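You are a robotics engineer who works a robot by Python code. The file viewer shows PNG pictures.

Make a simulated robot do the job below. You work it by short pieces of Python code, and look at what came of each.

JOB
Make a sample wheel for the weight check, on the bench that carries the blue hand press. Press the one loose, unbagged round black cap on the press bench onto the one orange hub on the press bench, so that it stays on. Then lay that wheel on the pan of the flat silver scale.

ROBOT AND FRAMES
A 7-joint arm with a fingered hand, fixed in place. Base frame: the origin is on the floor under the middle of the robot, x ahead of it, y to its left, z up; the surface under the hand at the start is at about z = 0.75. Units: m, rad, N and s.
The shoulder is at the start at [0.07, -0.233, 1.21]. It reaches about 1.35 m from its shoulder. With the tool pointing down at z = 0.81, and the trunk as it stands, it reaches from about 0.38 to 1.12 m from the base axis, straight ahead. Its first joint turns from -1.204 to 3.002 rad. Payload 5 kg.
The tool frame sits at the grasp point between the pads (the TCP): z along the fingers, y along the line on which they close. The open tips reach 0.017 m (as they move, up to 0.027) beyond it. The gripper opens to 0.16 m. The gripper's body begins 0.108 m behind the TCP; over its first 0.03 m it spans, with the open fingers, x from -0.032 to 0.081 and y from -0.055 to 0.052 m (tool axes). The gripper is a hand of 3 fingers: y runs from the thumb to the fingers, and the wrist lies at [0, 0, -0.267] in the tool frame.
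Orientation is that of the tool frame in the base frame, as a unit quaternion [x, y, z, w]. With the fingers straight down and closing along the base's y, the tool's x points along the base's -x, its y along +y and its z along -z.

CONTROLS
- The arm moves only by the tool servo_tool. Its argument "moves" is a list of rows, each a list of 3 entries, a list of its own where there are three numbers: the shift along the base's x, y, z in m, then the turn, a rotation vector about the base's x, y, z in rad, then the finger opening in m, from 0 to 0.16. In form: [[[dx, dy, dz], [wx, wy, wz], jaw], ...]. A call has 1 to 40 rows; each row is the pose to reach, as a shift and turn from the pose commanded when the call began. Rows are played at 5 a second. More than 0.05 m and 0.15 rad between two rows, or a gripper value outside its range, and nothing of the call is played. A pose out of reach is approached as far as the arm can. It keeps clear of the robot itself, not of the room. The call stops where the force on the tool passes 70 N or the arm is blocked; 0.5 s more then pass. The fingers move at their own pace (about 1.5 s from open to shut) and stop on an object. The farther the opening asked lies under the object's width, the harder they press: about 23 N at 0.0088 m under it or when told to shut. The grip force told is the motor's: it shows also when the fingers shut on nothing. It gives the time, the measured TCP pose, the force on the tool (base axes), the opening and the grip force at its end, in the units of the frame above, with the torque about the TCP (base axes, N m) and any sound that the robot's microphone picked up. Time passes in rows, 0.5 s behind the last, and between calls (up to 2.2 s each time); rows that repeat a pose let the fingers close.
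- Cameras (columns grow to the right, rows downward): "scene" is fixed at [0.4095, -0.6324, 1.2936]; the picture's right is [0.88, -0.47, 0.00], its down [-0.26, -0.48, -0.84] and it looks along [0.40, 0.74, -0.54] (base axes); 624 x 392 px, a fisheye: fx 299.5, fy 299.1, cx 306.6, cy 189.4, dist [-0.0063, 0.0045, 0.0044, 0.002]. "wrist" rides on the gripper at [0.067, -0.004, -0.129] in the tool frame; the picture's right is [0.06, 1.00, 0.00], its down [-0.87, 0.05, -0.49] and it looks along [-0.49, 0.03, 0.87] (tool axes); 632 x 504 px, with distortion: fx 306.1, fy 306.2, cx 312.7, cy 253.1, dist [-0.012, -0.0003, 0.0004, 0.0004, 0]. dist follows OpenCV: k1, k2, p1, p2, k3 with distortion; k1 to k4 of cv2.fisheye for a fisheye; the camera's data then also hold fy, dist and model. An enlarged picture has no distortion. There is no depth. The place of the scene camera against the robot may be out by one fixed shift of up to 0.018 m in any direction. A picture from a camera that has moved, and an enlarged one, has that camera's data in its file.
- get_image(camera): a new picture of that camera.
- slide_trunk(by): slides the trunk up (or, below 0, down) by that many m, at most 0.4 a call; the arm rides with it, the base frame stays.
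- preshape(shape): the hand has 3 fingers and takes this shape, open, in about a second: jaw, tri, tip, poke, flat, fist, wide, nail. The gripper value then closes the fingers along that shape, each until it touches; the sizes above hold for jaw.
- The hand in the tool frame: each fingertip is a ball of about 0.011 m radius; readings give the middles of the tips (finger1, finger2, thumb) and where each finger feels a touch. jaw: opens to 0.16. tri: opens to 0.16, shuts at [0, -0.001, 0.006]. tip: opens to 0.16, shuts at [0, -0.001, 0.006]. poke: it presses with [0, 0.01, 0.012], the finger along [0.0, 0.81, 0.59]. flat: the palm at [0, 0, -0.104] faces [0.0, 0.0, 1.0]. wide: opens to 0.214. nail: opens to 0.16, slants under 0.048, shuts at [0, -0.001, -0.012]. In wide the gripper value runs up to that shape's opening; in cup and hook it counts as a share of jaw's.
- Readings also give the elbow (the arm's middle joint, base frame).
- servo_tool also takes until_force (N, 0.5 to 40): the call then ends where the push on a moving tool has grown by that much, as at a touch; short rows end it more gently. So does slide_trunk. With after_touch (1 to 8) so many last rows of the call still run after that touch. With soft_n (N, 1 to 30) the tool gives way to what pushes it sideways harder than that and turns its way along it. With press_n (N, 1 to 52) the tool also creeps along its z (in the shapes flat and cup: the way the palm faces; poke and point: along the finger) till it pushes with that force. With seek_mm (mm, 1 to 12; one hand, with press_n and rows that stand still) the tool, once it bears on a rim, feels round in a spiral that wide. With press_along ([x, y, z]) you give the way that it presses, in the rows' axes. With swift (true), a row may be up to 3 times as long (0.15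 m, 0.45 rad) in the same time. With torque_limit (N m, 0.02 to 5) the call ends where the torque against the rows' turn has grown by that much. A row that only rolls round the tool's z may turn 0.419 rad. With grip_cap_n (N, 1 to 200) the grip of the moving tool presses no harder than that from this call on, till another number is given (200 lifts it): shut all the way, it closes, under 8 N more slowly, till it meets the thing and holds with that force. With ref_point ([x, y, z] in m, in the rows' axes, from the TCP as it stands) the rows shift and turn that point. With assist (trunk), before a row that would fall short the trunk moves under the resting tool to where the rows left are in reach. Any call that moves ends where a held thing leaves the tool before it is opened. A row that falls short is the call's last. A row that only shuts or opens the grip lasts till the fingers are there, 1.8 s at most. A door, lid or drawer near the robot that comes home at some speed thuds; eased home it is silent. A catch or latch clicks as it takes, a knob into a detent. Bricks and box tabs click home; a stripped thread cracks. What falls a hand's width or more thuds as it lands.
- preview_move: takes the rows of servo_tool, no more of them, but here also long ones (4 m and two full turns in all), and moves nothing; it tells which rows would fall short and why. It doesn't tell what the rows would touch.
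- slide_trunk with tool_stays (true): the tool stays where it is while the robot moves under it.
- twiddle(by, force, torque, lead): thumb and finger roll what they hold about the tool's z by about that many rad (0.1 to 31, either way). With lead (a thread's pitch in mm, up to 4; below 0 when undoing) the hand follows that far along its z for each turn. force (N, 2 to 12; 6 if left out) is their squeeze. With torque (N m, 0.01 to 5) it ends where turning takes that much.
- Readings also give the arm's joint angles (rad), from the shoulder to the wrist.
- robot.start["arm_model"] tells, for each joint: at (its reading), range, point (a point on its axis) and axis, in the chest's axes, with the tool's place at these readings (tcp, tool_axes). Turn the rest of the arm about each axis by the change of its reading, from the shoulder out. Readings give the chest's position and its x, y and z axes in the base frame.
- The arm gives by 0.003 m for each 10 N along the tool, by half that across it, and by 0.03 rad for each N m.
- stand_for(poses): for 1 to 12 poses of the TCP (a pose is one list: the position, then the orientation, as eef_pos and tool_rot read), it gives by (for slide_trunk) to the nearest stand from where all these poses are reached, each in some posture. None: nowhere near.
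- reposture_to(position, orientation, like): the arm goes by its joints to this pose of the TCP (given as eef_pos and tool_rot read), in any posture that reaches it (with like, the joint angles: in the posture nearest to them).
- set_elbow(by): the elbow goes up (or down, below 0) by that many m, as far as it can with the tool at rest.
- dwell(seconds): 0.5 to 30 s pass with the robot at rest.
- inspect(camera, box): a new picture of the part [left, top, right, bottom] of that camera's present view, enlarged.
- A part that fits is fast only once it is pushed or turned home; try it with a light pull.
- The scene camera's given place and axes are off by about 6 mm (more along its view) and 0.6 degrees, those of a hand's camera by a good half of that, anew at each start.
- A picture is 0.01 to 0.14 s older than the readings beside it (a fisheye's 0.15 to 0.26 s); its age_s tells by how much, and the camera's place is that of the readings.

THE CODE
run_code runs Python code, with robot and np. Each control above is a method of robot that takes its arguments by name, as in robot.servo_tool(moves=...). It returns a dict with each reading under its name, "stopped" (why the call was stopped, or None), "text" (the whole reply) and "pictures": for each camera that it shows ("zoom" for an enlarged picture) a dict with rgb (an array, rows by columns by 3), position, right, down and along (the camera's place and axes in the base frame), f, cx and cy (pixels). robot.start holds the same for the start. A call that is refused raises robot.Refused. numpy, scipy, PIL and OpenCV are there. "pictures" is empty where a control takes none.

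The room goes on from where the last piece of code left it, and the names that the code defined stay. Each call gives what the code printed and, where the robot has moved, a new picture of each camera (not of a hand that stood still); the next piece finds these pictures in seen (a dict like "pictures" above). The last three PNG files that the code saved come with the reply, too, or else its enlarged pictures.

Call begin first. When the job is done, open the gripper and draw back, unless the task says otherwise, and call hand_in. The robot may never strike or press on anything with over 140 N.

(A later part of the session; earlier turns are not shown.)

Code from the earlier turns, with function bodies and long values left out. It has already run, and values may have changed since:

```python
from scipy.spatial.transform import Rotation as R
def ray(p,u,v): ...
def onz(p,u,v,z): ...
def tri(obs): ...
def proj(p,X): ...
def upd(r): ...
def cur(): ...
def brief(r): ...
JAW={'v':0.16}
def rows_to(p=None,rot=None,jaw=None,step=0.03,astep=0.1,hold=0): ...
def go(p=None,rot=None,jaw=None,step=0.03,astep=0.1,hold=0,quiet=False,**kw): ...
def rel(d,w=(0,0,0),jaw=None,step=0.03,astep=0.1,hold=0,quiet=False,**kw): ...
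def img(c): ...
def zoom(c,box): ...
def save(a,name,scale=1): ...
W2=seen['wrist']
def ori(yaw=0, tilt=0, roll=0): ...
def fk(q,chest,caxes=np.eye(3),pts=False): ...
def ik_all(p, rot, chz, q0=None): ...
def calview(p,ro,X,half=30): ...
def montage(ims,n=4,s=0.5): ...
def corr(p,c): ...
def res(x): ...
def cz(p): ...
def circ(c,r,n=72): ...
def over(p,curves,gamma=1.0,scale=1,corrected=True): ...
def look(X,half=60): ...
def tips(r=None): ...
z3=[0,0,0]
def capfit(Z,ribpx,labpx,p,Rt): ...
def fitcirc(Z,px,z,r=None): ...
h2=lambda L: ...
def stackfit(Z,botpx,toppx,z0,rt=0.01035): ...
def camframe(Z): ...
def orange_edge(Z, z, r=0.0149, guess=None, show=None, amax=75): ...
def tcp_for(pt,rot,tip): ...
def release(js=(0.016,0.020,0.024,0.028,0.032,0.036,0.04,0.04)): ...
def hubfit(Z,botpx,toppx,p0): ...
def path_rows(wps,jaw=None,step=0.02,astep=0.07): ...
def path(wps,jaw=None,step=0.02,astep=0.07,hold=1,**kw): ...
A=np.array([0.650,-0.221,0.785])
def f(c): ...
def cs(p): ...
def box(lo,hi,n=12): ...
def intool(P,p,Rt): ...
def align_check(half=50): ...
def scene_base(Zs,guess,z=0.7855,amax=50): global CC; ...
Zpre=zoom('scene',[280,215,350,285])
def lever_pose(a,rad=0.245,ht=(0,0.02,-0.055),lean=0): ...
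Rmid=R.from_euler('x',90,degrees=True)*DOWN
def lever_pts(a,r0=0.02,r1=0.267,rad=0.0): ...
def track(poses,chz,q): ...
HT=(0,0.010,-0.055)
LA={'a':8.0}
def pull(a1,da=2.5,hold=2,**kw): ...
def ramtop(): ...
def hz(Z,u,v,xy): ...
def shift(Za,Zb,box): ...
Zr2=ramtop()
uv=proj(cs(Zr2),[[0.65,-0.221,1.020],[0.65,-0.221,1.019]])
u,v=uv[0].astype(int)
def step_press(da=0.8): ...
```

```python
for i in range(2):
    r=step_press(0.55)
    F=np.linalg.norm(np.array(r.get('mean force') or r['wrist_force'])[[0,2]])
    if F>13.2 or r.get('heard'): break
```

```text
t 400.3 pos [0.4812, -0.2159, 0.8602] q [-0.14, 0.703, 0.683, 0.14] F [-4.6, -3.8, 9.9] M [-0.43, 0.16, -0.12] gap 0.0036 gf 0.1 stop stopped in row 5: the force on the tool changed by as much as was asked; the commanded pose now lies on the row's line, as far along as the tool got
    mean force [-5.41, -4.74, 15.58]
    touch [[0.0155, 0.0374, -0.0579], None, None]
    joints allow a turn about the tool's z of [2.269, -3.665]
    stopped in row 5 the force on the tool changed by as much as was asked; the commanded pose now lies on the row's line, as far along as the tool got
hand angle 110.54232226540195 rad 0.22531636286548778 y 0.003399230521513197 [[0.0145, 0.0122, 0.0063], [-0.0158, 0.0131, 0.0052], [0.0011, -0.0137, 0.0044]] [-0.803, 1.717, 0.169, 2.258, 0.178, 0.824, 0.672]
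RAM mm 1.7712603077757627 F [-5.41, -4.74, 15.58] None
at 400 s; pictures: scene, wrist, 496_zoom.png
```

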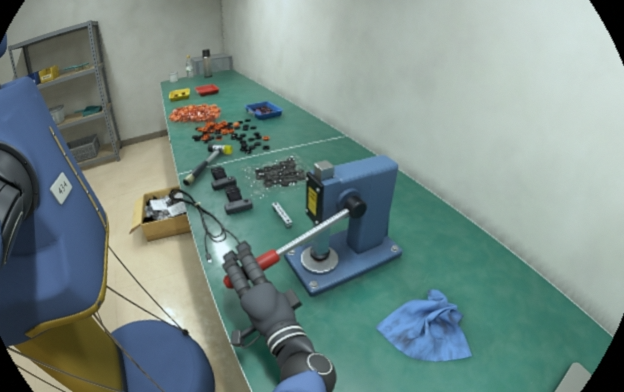

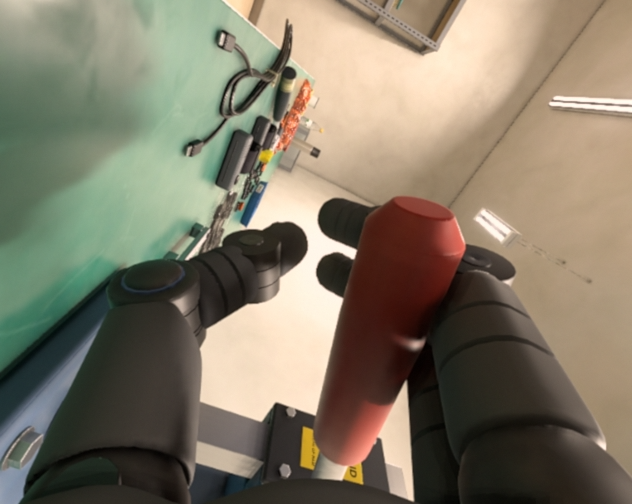

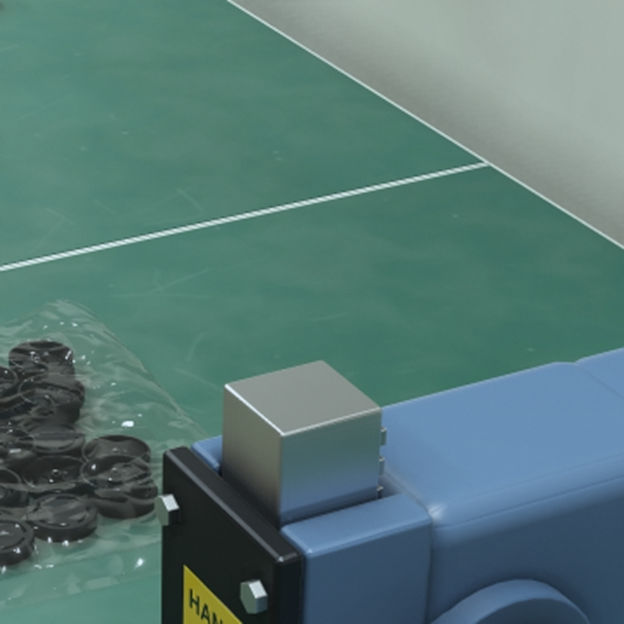

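```python
r=pull(104,da=1,hold=1)
r=pull(85,da=2.5,hold=2)
Zs=zoom('scene',[280,215,350,285]);save(255*(Zs['rgb']/255.)**0.7,'a.png')
r=pull(60,da=2.5,hold=1)
r=upd(robot.slide_trunk(by=0.18,tool_stays=True));brief(r);print(r['joint angles'],r['elbow'],r['chest position'])
rows=path_rows([lever_pose(a,0.225,HT) for a in range(56,7,-4)],step=0.05,astep=0.15);print(len(rows),robot.preview_move(moves=rows)['text'])
```

```text
t 403.0 pos [0.4739, -0.2174, 0.8827] q [-0.102, 0.708, 0.691, 0.103] F [-1.1, -0.2, 1.0] M [-0.05, 0.03, -0.07] gap 0.004 gf 0.1 stop None
    touch [[0.0162, 0.0365, -0.0585], None, None]
    joints allow a turn about the tool's z of [2.269, -3.84]
hand angle 104.56049857571492 rad 0.2244457449873795 y 0.0018558919258460649 [[0.0154, 0.0132, 0.0069], [-0.0158, 0.0131, 0.0052], [0.0011, -0.0137, 0.0044]] [-0.649, 1.606, 0.141, 2.29, 0.016, 0.827, 0.784]
t 405.3 pos [0.4645, -0.2182, 0.9566] q [0.013, 0.715, 0.699, -0.015] F [0.2, -0.6, 1.0] M [-0.04, 0.03, -0.01] gap 0.0037 gf 0.1 stop None
    mean force [-0.28, -0.29, 1.45]
    touch [[0.0161, 0.0357, -0.058], None, None]
    joints allow a turn about the tool's z of [1.745, -4.189]
hand angle 85.42694154655746 rad 0.22363629742776459 y 0.0010410469696666702 [[0.0154, 0.0132, 0.0069], [-0.0158, 0.0131, 0.0052], [0.0011, -0.0137, 0.0044]] [-0.609, 1.408, 0.419, 2.356, -0.265, 0.834, 1.229]
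t 407.7 pos [0.4891, -0.2184, 1.0496] q [0.162, 0.695, 0.679, -0.173] F [0.9, 0.0, 0.2] M [-0.01, 0.02, 0.03] gap 0.0037 gf 0.1 stop None
    touch [[0.0156, 0.0349, -0.0564], None, None]
    joints allow a turn about the tool's z of [1.047, -4.887]
hand angle 60.45755684255748 rad 0.22204164045974822 y 0.0008773587112680392 [[0.0146, 0.0126, 0.0067], [-0.0158, 0.0131, 0.0052], [0.0011, -0.0137, 0.0044]] [-0.456, 1.461, 0.452, 2.344, -0.188, 0.855, 1.904]
t 411.0 pos [0.4901, -0.2172, 1.0508] q [0.161, 0.695, 0.679, -0.171] F [0.0, 0.1, 1.0] M [-0.04, 0.02, 0.02] gap 0.0033 gf 0.0 stop None
    touch [[0.0162, 0.0348, -0.0572], None, None]
[-0.84, 1.749, 0.208, 2.241, 0.222, 0.852, 1.587] [0.1739, -0.7816, 1.3302] [0.0027, -0.0079, 1.2861]
13 every row is in reach
fingertips at the last pose, as now bent (base frame): [[0.656, -0.214, 1.188], [0.661, -0.214, 1.159], [0.633, -0.214, 1.17]]
at 411 s; pictures: scene, wrist, a.png
```

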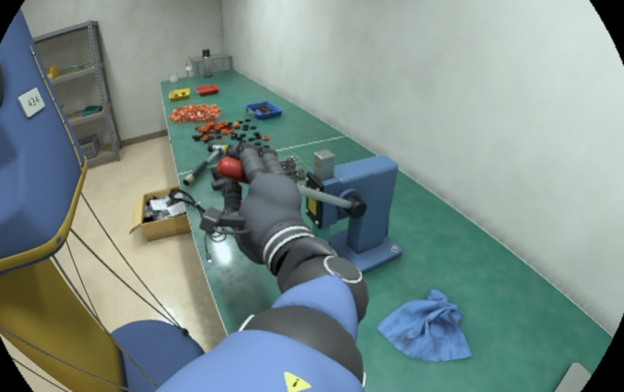

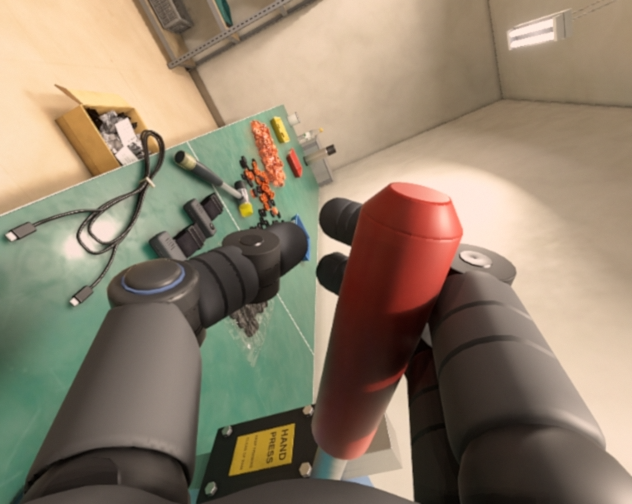

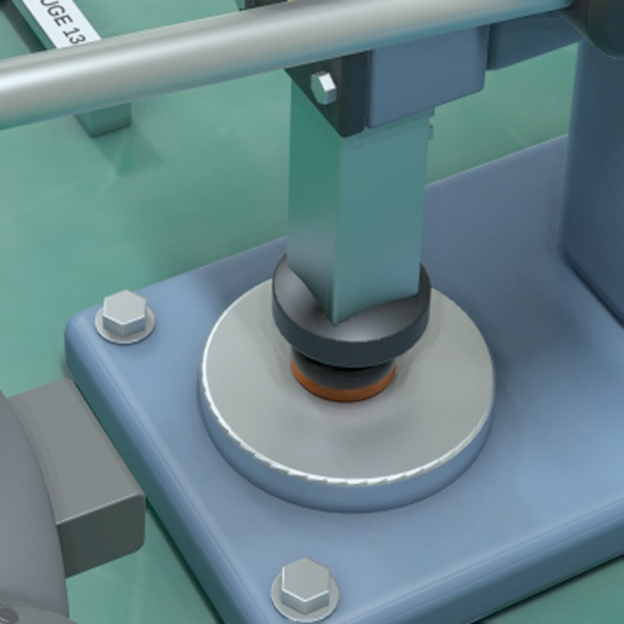

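```python
r=path([lever_pose(a,0.225,HT) for a in (58,50,42,34,26,20)],step=0.01,astep=0.05,hold=0,until_force=8)
LA['a']=20
r=pull(8,da=1,hold=3,until_force=5)
r=rel([0,0,0],jaw=0.10,hold=4)
r=rel([0,-0.17,0],step=0.012,hold=2,until_force=5)
W=img('wrist');save(over(W,[lever_pts(8),lever_pts(8,0.16,rad=0.013),lever_pts(8,0.16,rad=-0.013)],1,1),'a.png')
Zpost=zoom('scene',[280,215,350,285]);save(montage([255*(Zpre['rgb']/255.)**0.6,255*(Zpost['rgb']/255.)**0.6],2,1),'b.png')
```

```text
t 418.4 pos [0.601, -0.2199, 1.1578] q [0.411, 0.576, 0.58, -0.403] F [0.6, 0.8, 1.0] M [-0.01, 0.03, 0.05] gap 0.0042 gf 0.0 stop None
    touch [[0.0148, 0.0356, -0.0556], None, None]
    joints allow a turn about the tool's z of [0.349, -5.934]
t 421.6 pos [0.6464, -0.2202, 1.1704] q [0.466, 0.531, 0.534, -0.464] F [0.5, 0.2, 0.2] M [0.0, 0.01, 0.02] gap 0.0041 gf 0.1 stop None
    mean force [0.08, 0.03, 0.23]
    joints allow a turn about the tool's z of [0.0, -6.109]
hand angle 8.204642421673572 rad 0.22396609058086378 y -0.0012498564881464058 [[0.0153, 0.013, 0.0061], [-0.0158, 0.0131, 0.0052], [0.0011, -0.0137, 0.0044]] [-0.974, 1.911, 0.557, 2.03, 0.45, 0.867, 2.969]
t 423.6 pos [0.6464, -0.2203, 1.1703] q [0.466, 0.531, 0.534, -0.464] F [0.4, 0.1, 0.9] M [0.01, 0.0, -0.01] gap 0.0999 gf 0.1 stop None
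    mean force [-0.18, 0.08, 0.1]
    joints allow a turn about the tool's z of [0.0, -6.109]
t 431.0 pos [0.6471, -0.3899, 1.1721] q [0.466, 0.531, 0.534, -0.464] F [1.0, -0.4, 0.2] M [0.0, 0.03, -0.04] gap 0.0999 gf 0.1 stop None
    mean force [-0.62, -0.34, 0.37]
    joints allow a turn about the tool's z of [0.0, -6.283]
at 431 s; pictures: scene, wrist, a.png, b.png
```

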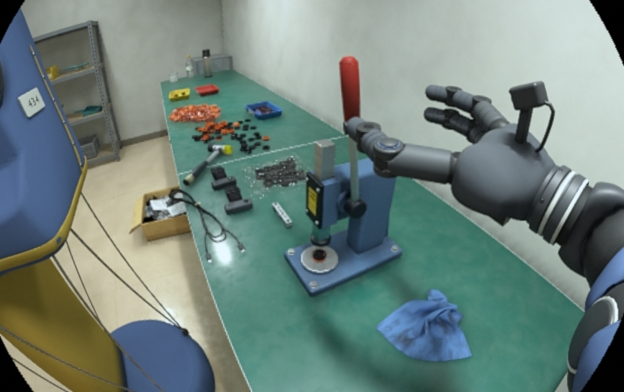

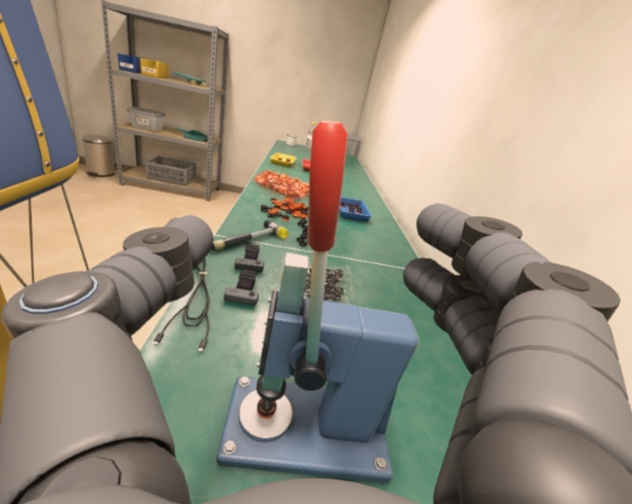

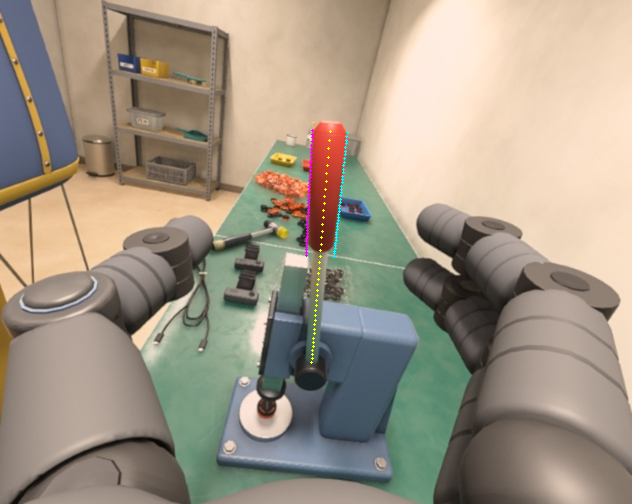

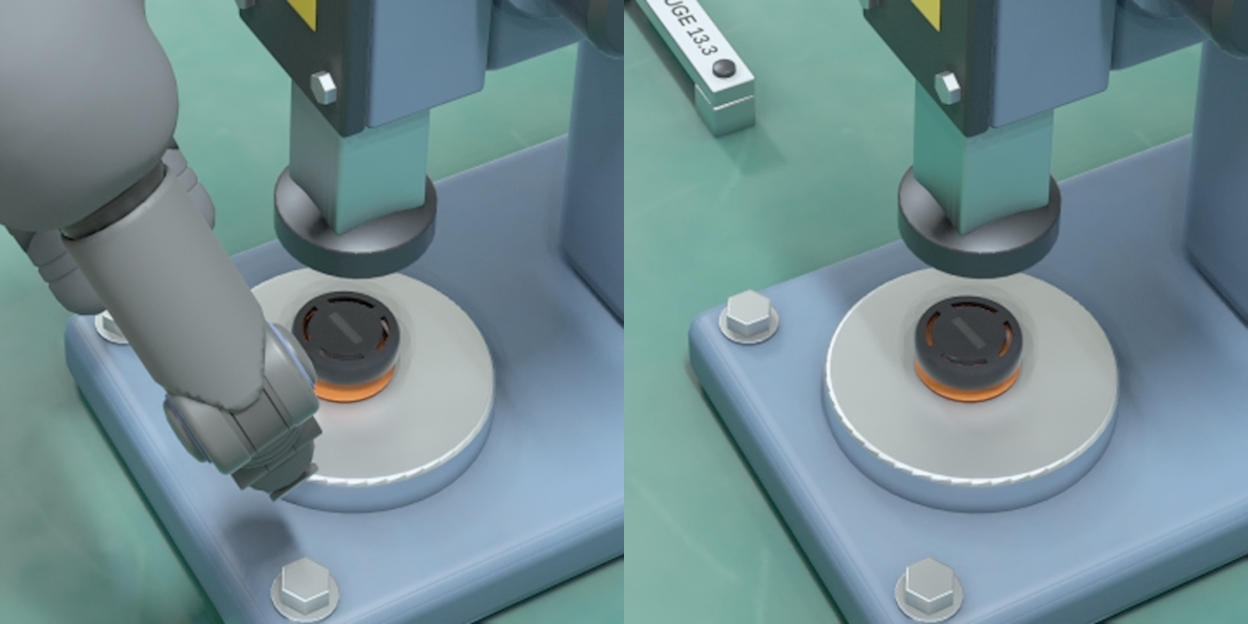

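```python
Wt=intool(cz(W2),np.array([0.6188,-0.4305,0.8984]),R.from_quat([0.001,1,0,-0.002]))
def onx(u,v,x):
    o,d=ray(Wt,u,v);return o+d*(x-o[0])/d[0]
print('f1 distal',onx(411,215,0.027),'f1 mid',onx(503,265,0.029),'f2 distal',onx(396,276,-0.003),'th distal',onx(233,240,0.013),'th mid',onx(128,277,0.018))
print('nail: f1 distal',onx(441,223,0.027),'f1 mid',onx(553,274,0.029),'th distal',onx(192,240,0.013),'th mid',onx(80,286,0.018))
```

```text
f1 distal [ 0.027   0.0393 -0.007 ] f1 mid [ 0.029   0.0555 -0.0492] f2 distal [-0.003   0.0384 -0.0087] th distal [ 0.013  -0.0355 -0.0127] th mid [ 0.018  -0.0586 -0.0508]
nail: f1 distal [ 0.027   0.0497 -0.0139] f1 mid [ 0.029   0.0686 -0.0529] th distal [ 0.013  -0.0522 -0.0149] th mid [ 0.018  -0.0694 -0.0567]
at 431 s; pictures: none, as the robot has not moved
```

```python
def seg(a,b,r,n=6): return [np.r_[np.array(a)+(np.array(b)-np.array(a))*t,r] for t in np.linspace(0,1,n)]
def hand_spheres(gap):
    d=(gap-0.029)/2;S=[]
    for sx in (0.015,-0.015):
        S+=seg((sx,0.025+d,0.006),(sx,0.042+d,-0.009),0.011)+seg((sx,0.042+d,-0.009),(sx,0.057+.7*d,-0.05),0.014)+seg((sx,0.057+.7*d,-0.05),(sx,0.035,-0.11),0.016)
    S+=seg((0,-0.0265-d,0.005),(0,-0.039-d,-0.013),0.0115)+seg((0,-0.039-d,-0.013),(0,-0.061-.7*d,-0.051),0.016)+seg((0,-0.061-.7*d,-0.051),(0,-0.035,-0.105),0.019)
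    B=box([-0.032,-0.05,-0.167],[0.032,0.048,-0.108],8);S+=list(np.c_[B,np.zeros(len(B))])
    B=box([-0.047,-0.01,-0.153],[-0.03,0.01,-0.13],3);S+=list(np.c_[B,np.zeros(len(B))])
    S+=seg((0,0,-0.18),(0,0,-0.27),0.045)+[np.r_[0.067,-0.004,-0.129,0.022]]
    return np.array(S)
def dbox(P,lo,hi):
    q=np.maximum(np.array(lo)-P,P-np.array(hi));return np.linalg.norm(np.maximum(q,0),axis=1)+np.minimum(q.max(1),0)
def dcyl(P,c,r,z0,z1):
    q=np.c_[np.linalg.norm(P[:,:2]-c,axis=1)-r,np.maximum(z0-P[:,2],P[:,2]-z1)];return np.linalg.norm(np.maximum(q,0),axis=1)+np.minimum(q.max(1),0)
def clear(p,ro,gap):
    S=hand_spheres(gap);P=p+ro.apply(S[:,:3]);r=S[:,3]
    return dict(housing=(dbox(P,[0.625,-0.249,0.9],[0.67,-0.193,1.0])-r).min(),bar=(dbox(P,[0.637,-0.234,0.85],[0.663,-0.208,1.065])-r).min(),foot=(dcyl(P,A[:2],0.022,0.840,0.851)-r).min(),anvil=(dcyl(P,A[:2],0.042,0.76,0.785)-r).min(),pivot=(dbox(P,[0.668,-0.29,0.93],[0.71,-0.24,0.97])-r).min(),table=(P[:,2]-r).min()-0.75)
WH=np.array([0.649,-0.219,0.785])
f1=np.array([0.015,0.025,0.006]);tb=np.array([0,-0.0265,0.005])
def pinch_pose(yaw,tilt,h=0.0125,c=WH):
    from scipy.optimize import brentq
    roll=brentq(lambda a:ori(yaw,tilt,a).apply(f1-tb)[2],-40,40)
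    ro=ori(yaw,tilt,roll);return c+[0,0,h]-ro.apply((f1+tb)/2),ro,roll
for yaw in (-15,0,15,25):
    for tilt in (30,35,40):
        p,ro,roll=pinch_pose(yaw,tilt);m=[ik_all(p,ro,z)[0] for z in (1.12,)]
        print(yaw,tilt,round(roll,1),{k:round(v*1000) for k,v in clear(p,ro,0.029).items()},np.round(m,2), 'axis',np.degrees(np.arctan2(*ro.apply(f1-tb)[1::-1])).round())
```

```text
-15 30 10.8 {'housing': -11, 'bar': 8, 'foot': 7, 'anvil': 1, 'pivot': 44, 'table': 36} [0.1] axis 94.0
-15 35 12.9 {'housing': -3, 'bar': 13, 'foot': 5, 'anvil': 1, 'pivot': 56, 'table': 36} [0.06] axis 95.0
-15 40 15.3 {'housing': 5, 'bar': 16, 'foot': 4, 'anvil': 1, 'pivot': 69, 'table': 36} [0.03] axis 96.0
0 30 10.8 {'housing': -8, 'bar': 8, 'foot': 7, 'anvil': 1, 'pivot': 37, 'table': 36} [0.12] axis 109.0
0 35 12.9 {'housing': 1, 'bar': 12, 'foot': 6, 'anvil': 1, 'pivot': 49, 'table': 36} [0.08] axis 110.0
0 40 15.3 {'housing': 9, 'bar': 14, 'foot': 5, 'anvil': 1, 'pivot': 60, 'table': 36} [0.06] axis 111.0
15 30 10.8 {'housing': -8, 'bar': 6, 'foot': 8, 'anvil': 1, 'pivot': 27, 'table': 36} [0.16] axis 124.0
15 35 12.9 {'housing': 2, 'bar': 13, 'foot': 6, 'anvil': 1, 'pivot': 37, 'table': 36} [0.13] axis 125.0
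15 40 15.3 {'housing': 10, 'bar': 12, 'foot': 5, 'anvil': 1, 'pivot': 46, 'table': 36} [0.12] axis 126.0
25 30 10.8 {'housing': -8, 'bar': 7, 'foot': 8, 'anvil': 1, 'pivot': 16, 'table': 36} [0.19] axis 134.0
25 35 12.9 {'housing': 0, 'bar': 12, 'foot': 6, 'anvil': 1, 'pivot': 26, 'table': 36} [0.18] axis 135.0
25 40 15.3 {'housing': 9, 'bar': 11, 'foot': 5, 'anvil': 1, 'pivot': 37, 'table': 36} [0.17] axis 136.0
at 431 s; pictures: none, as the robot has not moved
```

```python
r=path([([0.61,-0.44,1.08],Rmid),([0.60,-0.47,0.97],ori(5,5))],jaw=0.045,step=0.035,astep=0.11);print(r['joint angles'])
r=upd(robot.slide_trunk(by=-0.16,tool_stays=True));brief(r);print(r['joint angles'],r['elbow'],r['chest position'])
pp,rp,roll=pinch_pose(12,39,0.0185)
ax=rp.apply(f1-tb);ax/=np.linalg.norm(ax);fw=np.array([ax[1],-ax[0],0]);print(pp,roll,fw)
for s_ in (0.05,0.04,0.03,0.02,0.01,0):
    print(s_,{k:round(v*1000) for k,v in clear(pp-fw*s_,rp,0.045).items()})
pre=pp-fw*0.042
wps=[([0.59,-0.42,0.84],ori(12,20,5)),([0.595,-0.31,0.83],ori(12,30,10)),(pre+[0,0,0.008],rp),(pre,rp),(pp,rp)]
rows=path_rows(wps,step=0.025);print(len(rows),robot.preview_move(moves=rows)['text'])
```

```text
t 438.1 pos [0.6002, -0.4682, 0.9682] q [-0.046, 0.998, 0.004, 0.044] F [-0.5, -0.9, -0.7] M [0.01, 0.02, -0.01] gap 0.0446 gf 0.1 stop None
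    joints allow a turn about the tool's z of [2.094, -3.84]
[-0.489, 2.566, -0.11, 2.204, -0.407, 0.215, 0.949]
t 441.0 pos [0.5994, -0.4684, 0.969] q [-0.046, 0.998, 0.004, 0.044] F [0.2, 0.3, -0.2] M [0.01, -0.04, -0.04] gap 0.0446 gf 0.0 stop None
[-0.209, 2.564, -0.051, 2.18, -0.604, 0.492, 0.916] [0.2063, -0.542, 1.579] [0.0035, -0.0052, 1.127]
[ 0.6515 -0.2192  0.8125] 14.752067276045741 [0.8379 0.5459 0.    ]
0.05 {'housing': 44, 'bar': 25, 'foot': 12, 'anvil': 14, 'pivot': 87, 'table': 40}
0.04 {'housing': 37, 'bar': 19, 'foot': 8, 'anvil': 8, 'pivot': 78, 'table': 40}
0.03 {'housing': 30, 'bar': 16, 'foot': 6, 'anvil': 6, 'pivot': 69, 'table': 40}
0.02 {'housing': 23, 'bar': 15, 'foot': 5, 'anvil': 5, 'pivot': 60, 'table': 40}
0.01 {'housing': 16, 'bar': 16, 'foot': 7, 'anvil': 5, 'pivot': 51, 'table': 40}
0 {'housing': 8, 'bar': 18, 'foot': 10, 'anvil': 5, 'pivot': 43, 'table': 40}
17 every row is in reach
fingertips at the last pose, as now bent (base frame): [[0.632, -0.19, 0.805], [0.655, -0.185, 0.824], [0.666, -0.249, 0.803]]
at 441 s; pictures: scene, wrist
```

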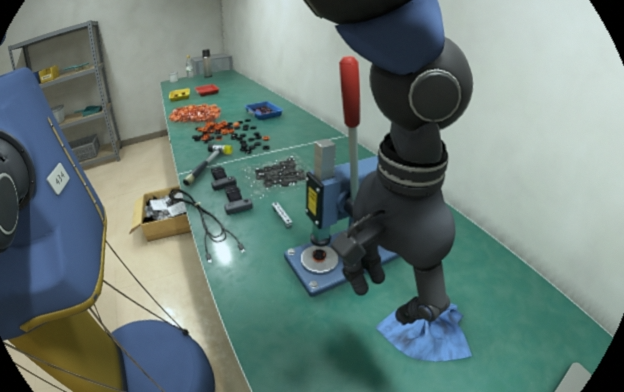

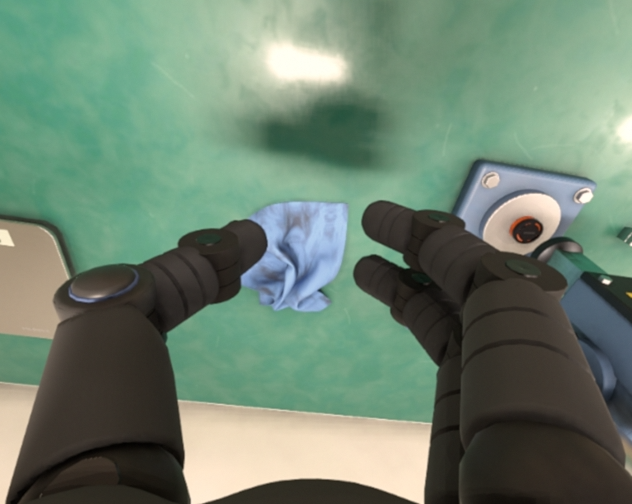

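```python
r=upd(robot.set_elbow(by=-0.12));print(r['joint angles'],r['elbow'])
r=path(wps[:1],step=0.025,hold=0)
r=path(wps[1:4],step=0.012,astep=0.05,hold=2,until_force=5);print(r['joint angles'],tips())
Zk=look(WH+[0,0,0.006],70)
H=orange_edge(Zk,0.7858,guess=WH,amax=60)
save(over(Zk,[circ(A,0.0408),circ(H,0.0149),circ(H+[0,0,0.0117],0.01035),tips()],0.55,2),'a.png')
Zs=zoom('scene',[260,190,370,300]);save(255*(Zs['rgb']/255.)**0.7,'b.png')
```

```text
[-0.257, 2.264, 0.253, 2.162, -1.037, 0.429, 0.834] [0.2011, -0.6582, 1.4705]
t 444.7 pos [0.5907, -0.4208, 0.841] q [-0.107, 0.979, 0.057, 0.166] F [0.3, 0.6, -0.6] M [-0.02, -0.01, -0.02] gap 0.0446 gf 0.1 stop None
    joints allow a turn about the tool's z of [2.269, -3.665]
t 452.9 pos [0.6157, -0.2407, 0.8135] q [-0.141, 0.924, 0.158, 0.32] F [-0.3, -0.2, 0.8] M [0.0, 0.01, -0.01] gap 0.0446 gf 0.0 stop None
    mean force [0.07, 0.16, 0.12]
    joints allow a turn about the tool's z of [2.269, -3.665]
[-0.749, 2.061, 0.401, 2.477, -0.374, -0.422, 0.677] [[ 0.5965 -0.2105  0.806 ]
 [ 0.6188 -0.2054  0.8244]
 [ 0.6312 -0.2695  0.8023]]
hub base [ 0.6456 -0.2193] n 31 inl 28
at 453 s; pictures: scene, wrist, a.png, b.png
```

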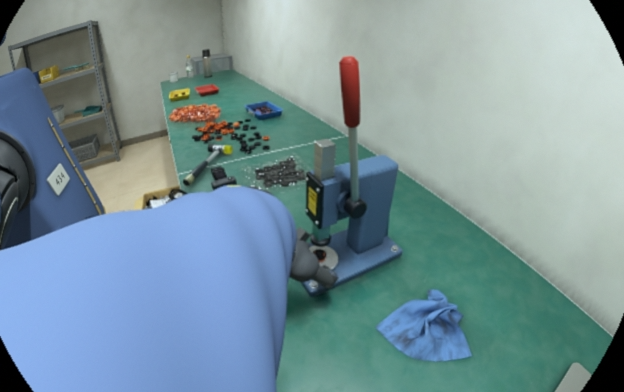

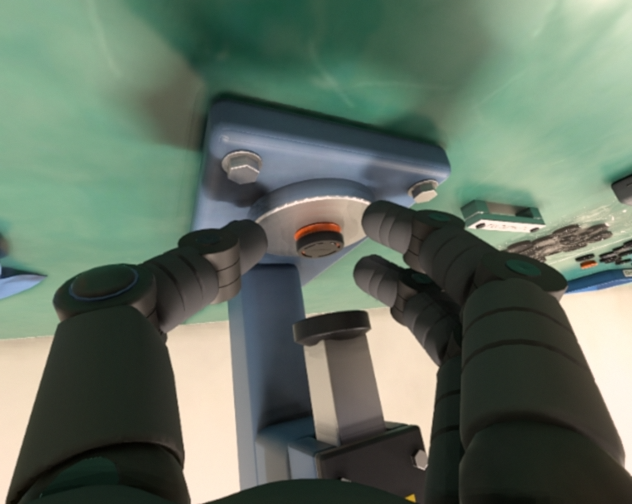

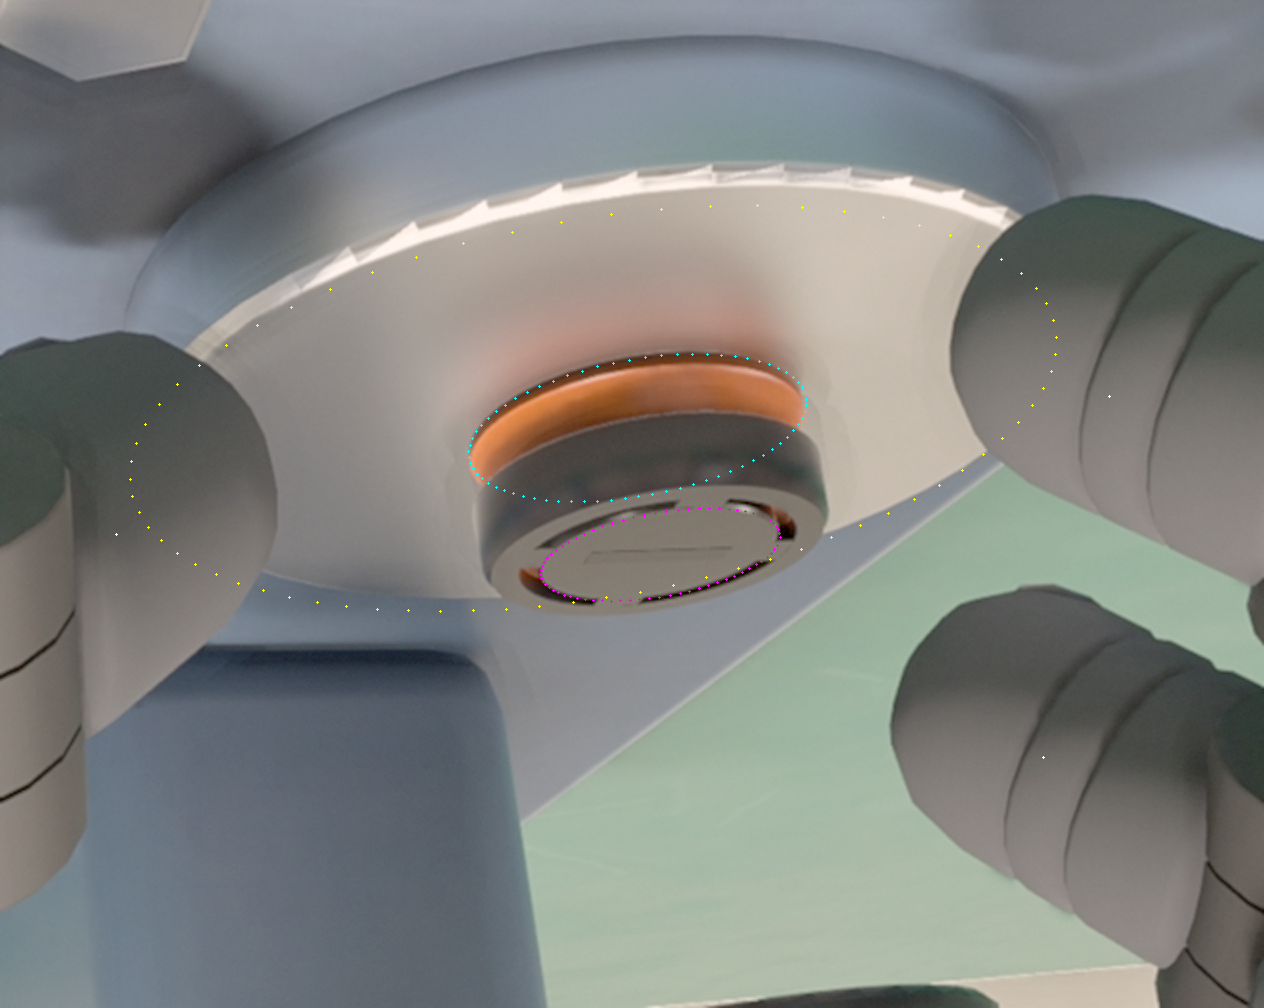

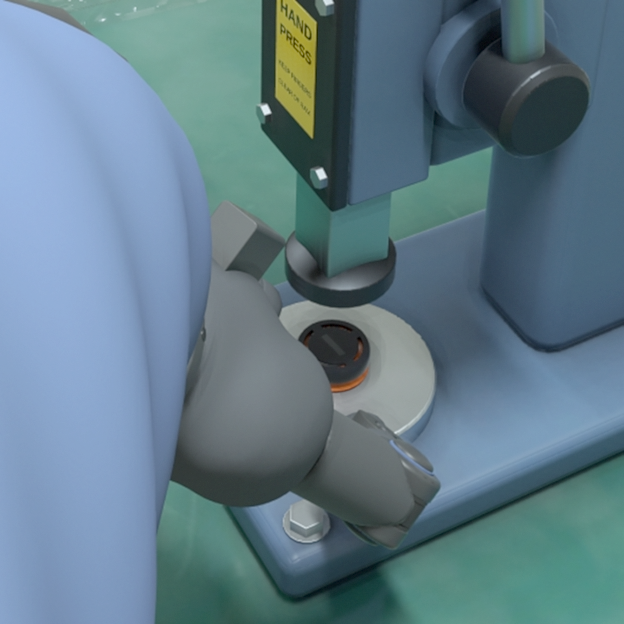

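```python
T=tips();mid=(T[0]+T[2])/2;d=WH-mid;d[2]=0.001;print(d)
r=rel([0,0,0.001],quiet=True)
r=rel([d[0],d[1],0],step=0.003,hold=1,until_force=2.5);print(tips())
if not r['stopped']:
    r=rel([0,0,-0.008],step=0.001,until_force=1.3);print(tips())
Zk=look(WH+[0,0,0.008],80)
save(over(Zk,[circ(WH,0.0149),tips()],0.55,1),'a.png')
Zs=zoom('scene',[280,215,350,285]);save(over(cs(Zs),[tips()],0.6,1,corrected=False),'b.png')
```

```text
[0.0352 0.021  0.001 ]
t 456.6 pos [0.6524, -0.2201, 0.8136] q [-0.142, 0.923, 0.158, 0.32] F [0.7, -0.7, 1.4] M [-0.01, 0.0, 0.02] gap 0.0446 gf 0.1 stop None
    joints allow a turn about the tool's z of [2.269, -3.665]
[[ 0.6331 -0.19    0.8061]
 [ 0.6554 -0.1848  0.8245]
 [ 0.668  -0.2489  0.8024]]
t 457.9 pos [0.6514, -0.221, 0.8124] q [-0.142, 0.924, 0.157, 0.32] F [-0.2, -0.5, -0.4] M [0.0, 0.01, 0.0] gap 0.0446 gf 0.1 stop stopped in row 4: the force on the tool changed by as much as was asked; the commanded pose now lies on the row's line, as far along as the tool got
    joints allow a turn about the tool's z of [2.269, -3.665]
    stopped in row 4 the force on the tool changed by as much as was asked; the commanded pose now lies on the row's line, as far along as the tool got
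[[ 0.6321 -0.1909  0.8048]
 [ 0.6544 -0.1857  0.8233]
 [ 0.6669 -0.2498  0.8013]]
at 458 s; pictures: scene, wrist, a.png, b.png
```

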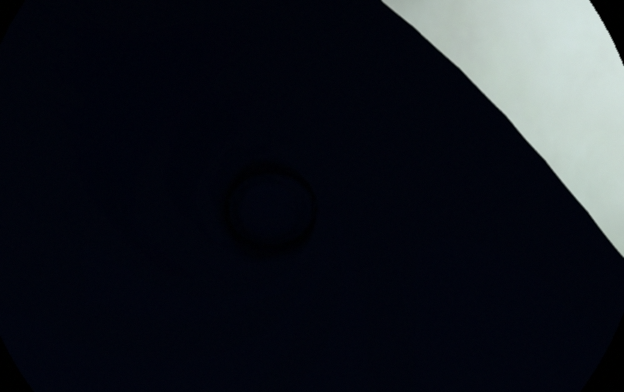

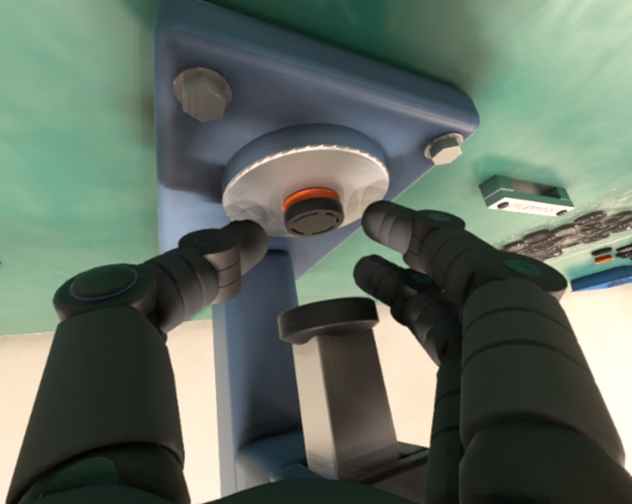

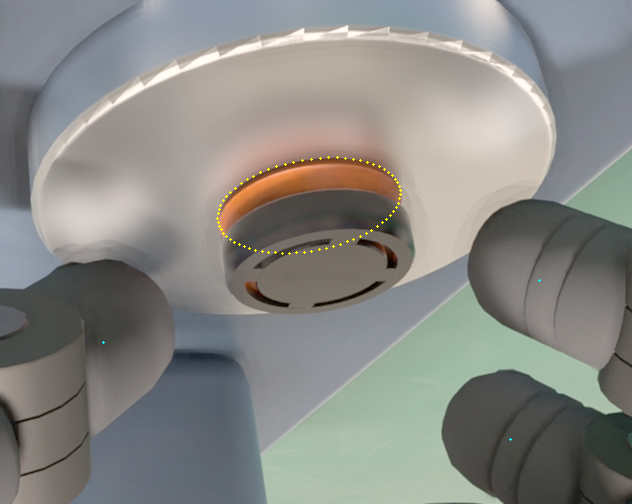

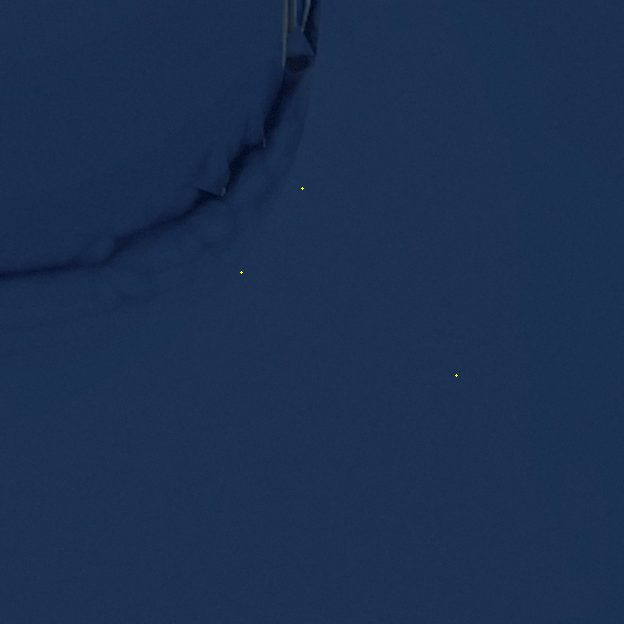

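```python
p,Rt=cur();T=tips()
w=-fw*np.radians(4.0);Rw=R.from_rotvec(w)
p2=T[2]+Rw.apply(p-T[2]);r2=Rw*Rt
print(p2+r2.apply(np.array(r['fingertips'])),{k:round(v*1000) for k,v in clear(p2,r2,0.029).items()})
r=rel(p2-p,w=w,astep=0.02,hold=1,until_force=2.5);print(tips())
r=upd(robot.servo_tool(moves=[[z3,z3,j] for j in (0.040,0.036,0.032,0.028,0.024,0.021,0.021,0.021)],grip_cap_n=4));JAW['v']=0.021;brief(r);print(r['fingertips'],tips())
Zk=look(WH+[0,0,0.008],70)
save(over(Zk,[circ(WH,0.0149),tips()],0.55,1),'a.png')
```

```text
[[ 0.6321 -0.1908  0.8   ]
 [ 0.6537 -0.1845  0.819 ]
 [ 0.6669 -0.2498  0.8013]] {'housing': 13, 'bar': 14, 'foot': 6, 'anvil': 3, 'pivot': 45, 'table': 38}
t 459.3 pos [0.6514, -0.2213, 0.8095] q [-0.154, 0.921, 0.128, 0.334] F [0.5, 0.2, 2.0] M [0.07, 0.0, -0.03] gap 0.0448 gf 0.1 stop None
    touch [[0.0205, 0.0332, 0.0188], None, None]
    joints allow a turn about the tool's z of [2.269, -3.665]
[[ 0.6317 -0.1926  0.7999]
 [ 0.654  -0.1854  0.8185]
 [ 0.6673 -0.2507  0.8007]]
t 463.1 pos [0.6524, -0.2203, 0.8097] q [-0.153, 0.921, 0.129, 0.334] F [-1.3, 0.6, 4.7] M [0.1, 0.09, 0.01] gap 0.0271 gf 3.6 stop None
    mean force [-0.35, 0.75, 2.68]
    touch [[0.0209, 0.0224, 0.0173], None, [0.0057, -0.0133, 0.0074]]
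    joints allow a turn about the tool's z of [2.269, -3.665]
[[0.0153, 0.0238, 0.0063], [-0.0147, 0.0209, 0.0048], [0.0002, -0.0217, 0.0043]] [[ 0.6361 -0.1993  0.7982]
 [ 0.6582 -0.1966  0.8186]
 [ 0.6627 -0.2388  0.8034]]
at 463 s; pictures: scene, wrist, a.png
```

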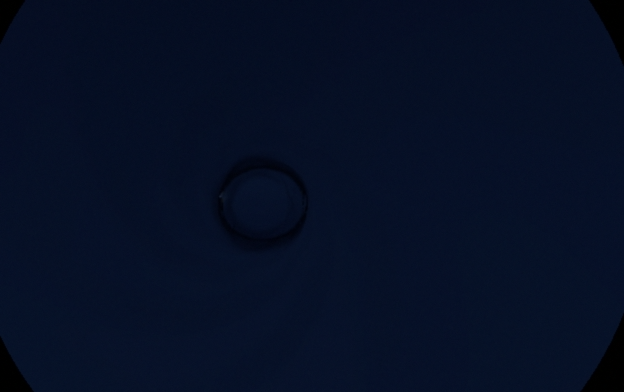

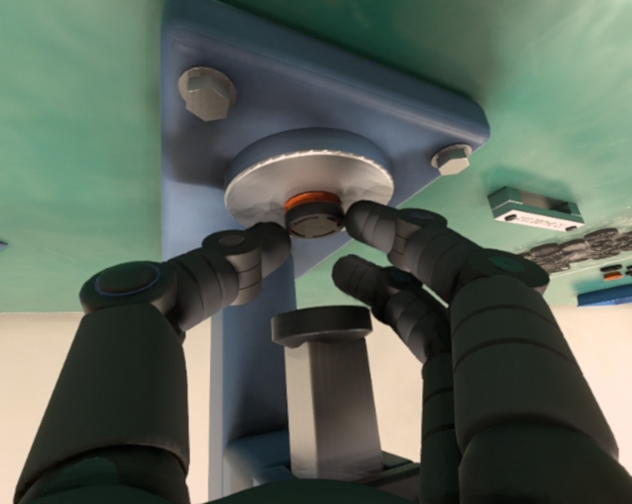

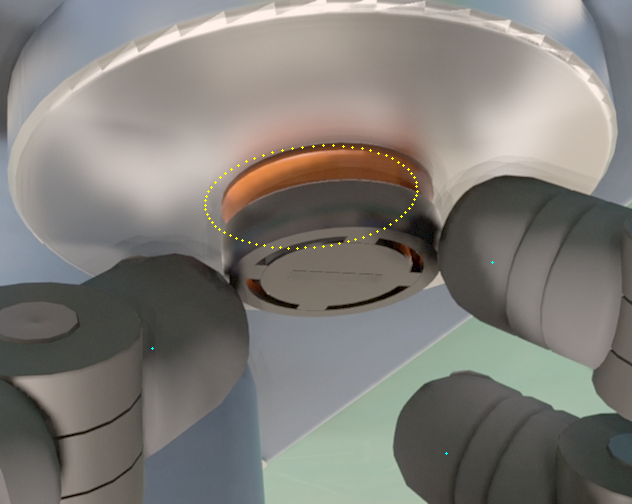

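```python
r=rel([0,0,0.0012],hold=1)
r=rel([-0.010,-0.001,0],step=0.0015,hold=1,until_force=5);print(r['fingertips'],tips())
Zk=look(WH+[-0.01,0,0.008],70)
save(over(Zk,[circ(WH+[-0.01,0,0],0.0149),circ(A,0.0408),tips()],0.55,1),'a.png')
```

```text
t 464.0 pos [0.6515, -0.2204, 0.8103] q [-0.154, 0.921, 0.128, 0.334] F [-0.3, 0.6, 3.7] M [0.08, 0.09, 0.02] gap 0.025 gf 4.1 stop None
    touch [[0.02, 0.02, 0.0157], None, [0.0064, -0.0136, 0.0074]]
    joints allow a turn about the tool's z of [2.269, -3.665]
t 465.7 pos [0.6407, -0.2218, 0.8097] q [-0.155, 0.921, 0.127, 0.335] F [0.8, 0.5, 1.8] M [0.01, 0.02, 0.0] gap 0.0234 gf 3.4 stop None
    touch [[0.0161, 0.0157, 0.0108], None, [0.0069, -0.0147, 0.0086]]
    joints allow a turn about the tool's z of [2.269, -3.665]
[[0.0154, 0.0231, 0.0058], [-0.0149, 0.0207, 0.0048], [0.0002, -0.0217, 0.0043]] [[ 0.6243 -0.2017  0.7983]
 [ 0.6466 -0.1982  0.8186]
 [ 0.6511 -0.2403  0.8036]]
at 466 s; pictures: scene, wrist, a.png
```

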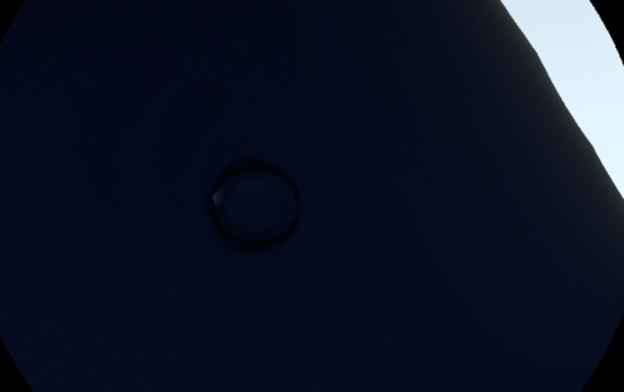

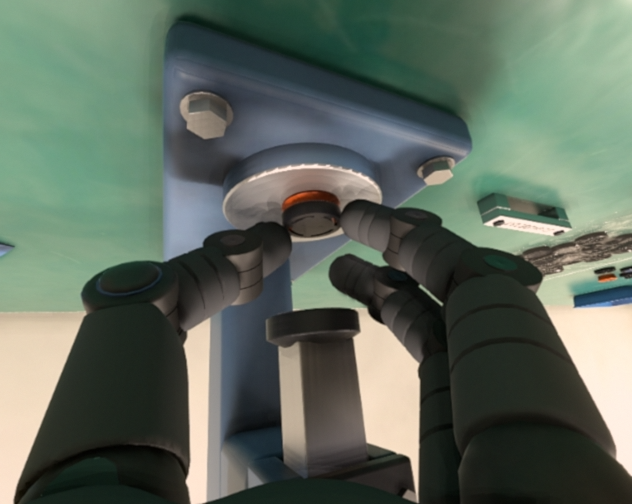

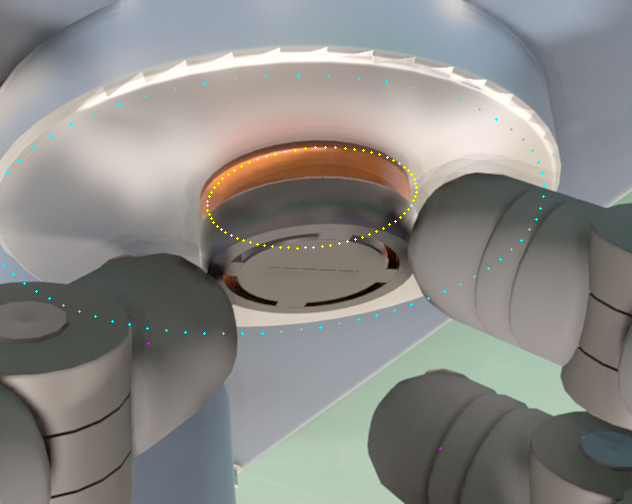

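```python
r=rel([-0.0145,0.0,0],step=0.0015,hold=1,until_force=5);print(tips())
r=release((0.025,0.028,0.032,0.036,0.04,0.045,0.045))
r=rel([0,0,0.006],step=0.002,until_force=3,quiet=True)
p,Rt=cur()
r=path([(p+[-0.008,0,0.010],Rt),([0.612,-0.221,0.825],ori(5,23,2))],step=0.005,astep=0.04,hold=2,until_force=4)
Zk=look(A+[-0.026,0,0.006],60)
H=orange_edge(Zk,0.7858,guess=[0.624,-0.221],amax=65)
save(over(Zk,[circ(A,0.0408),circ(H,0.0149),circ(H+[0,0,0.0117],0.01035)],0.55,2),'a.png')
Zs=zoom('scene',[280,215,350,285]);save(255*(Zs['rgb']/255.)**0.7,'b.png')
```

```text
t 468.1 pos [0.6271, -0.2202, 0.8119] q [-0.155, 0.921, 0.127, 0.335] F [-0.6, -0.1, 1.9] M [-0.01, -0.03, 0.03] gap 0.0234 gf 3.0 stop None
    touch [[0.0144, 0.0123, 0.0079], None, [0.0057, -0.0143, 0.0093]]
    joints allow a turn about the tool's z of [2.269, -3.665]
[[ 0.6114 -0.2005  0.801 ]
 [ 0.633  -0.1966  0.8208]
 [ 0.6375 -0.2387  0.8058]]
t 475.0 pos [0.6125, -0.2208, 0.8252] q [-0.046, 0.979, 0.025, 0.197] F [1.0, 0.2, 0.0] M [0.01, -0.02, 0.02] gap 0.0443 gf 0.1 stop None
    mean force [-0.05, 0.07, 0.06]
    joints allow a turn about the tool's z of [1.571, -4.363]
hub base [ 0.6261 -0.219 ] n 31 inl 31
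at 475 s; pictures: scene, wrist, a.png, b.png
```

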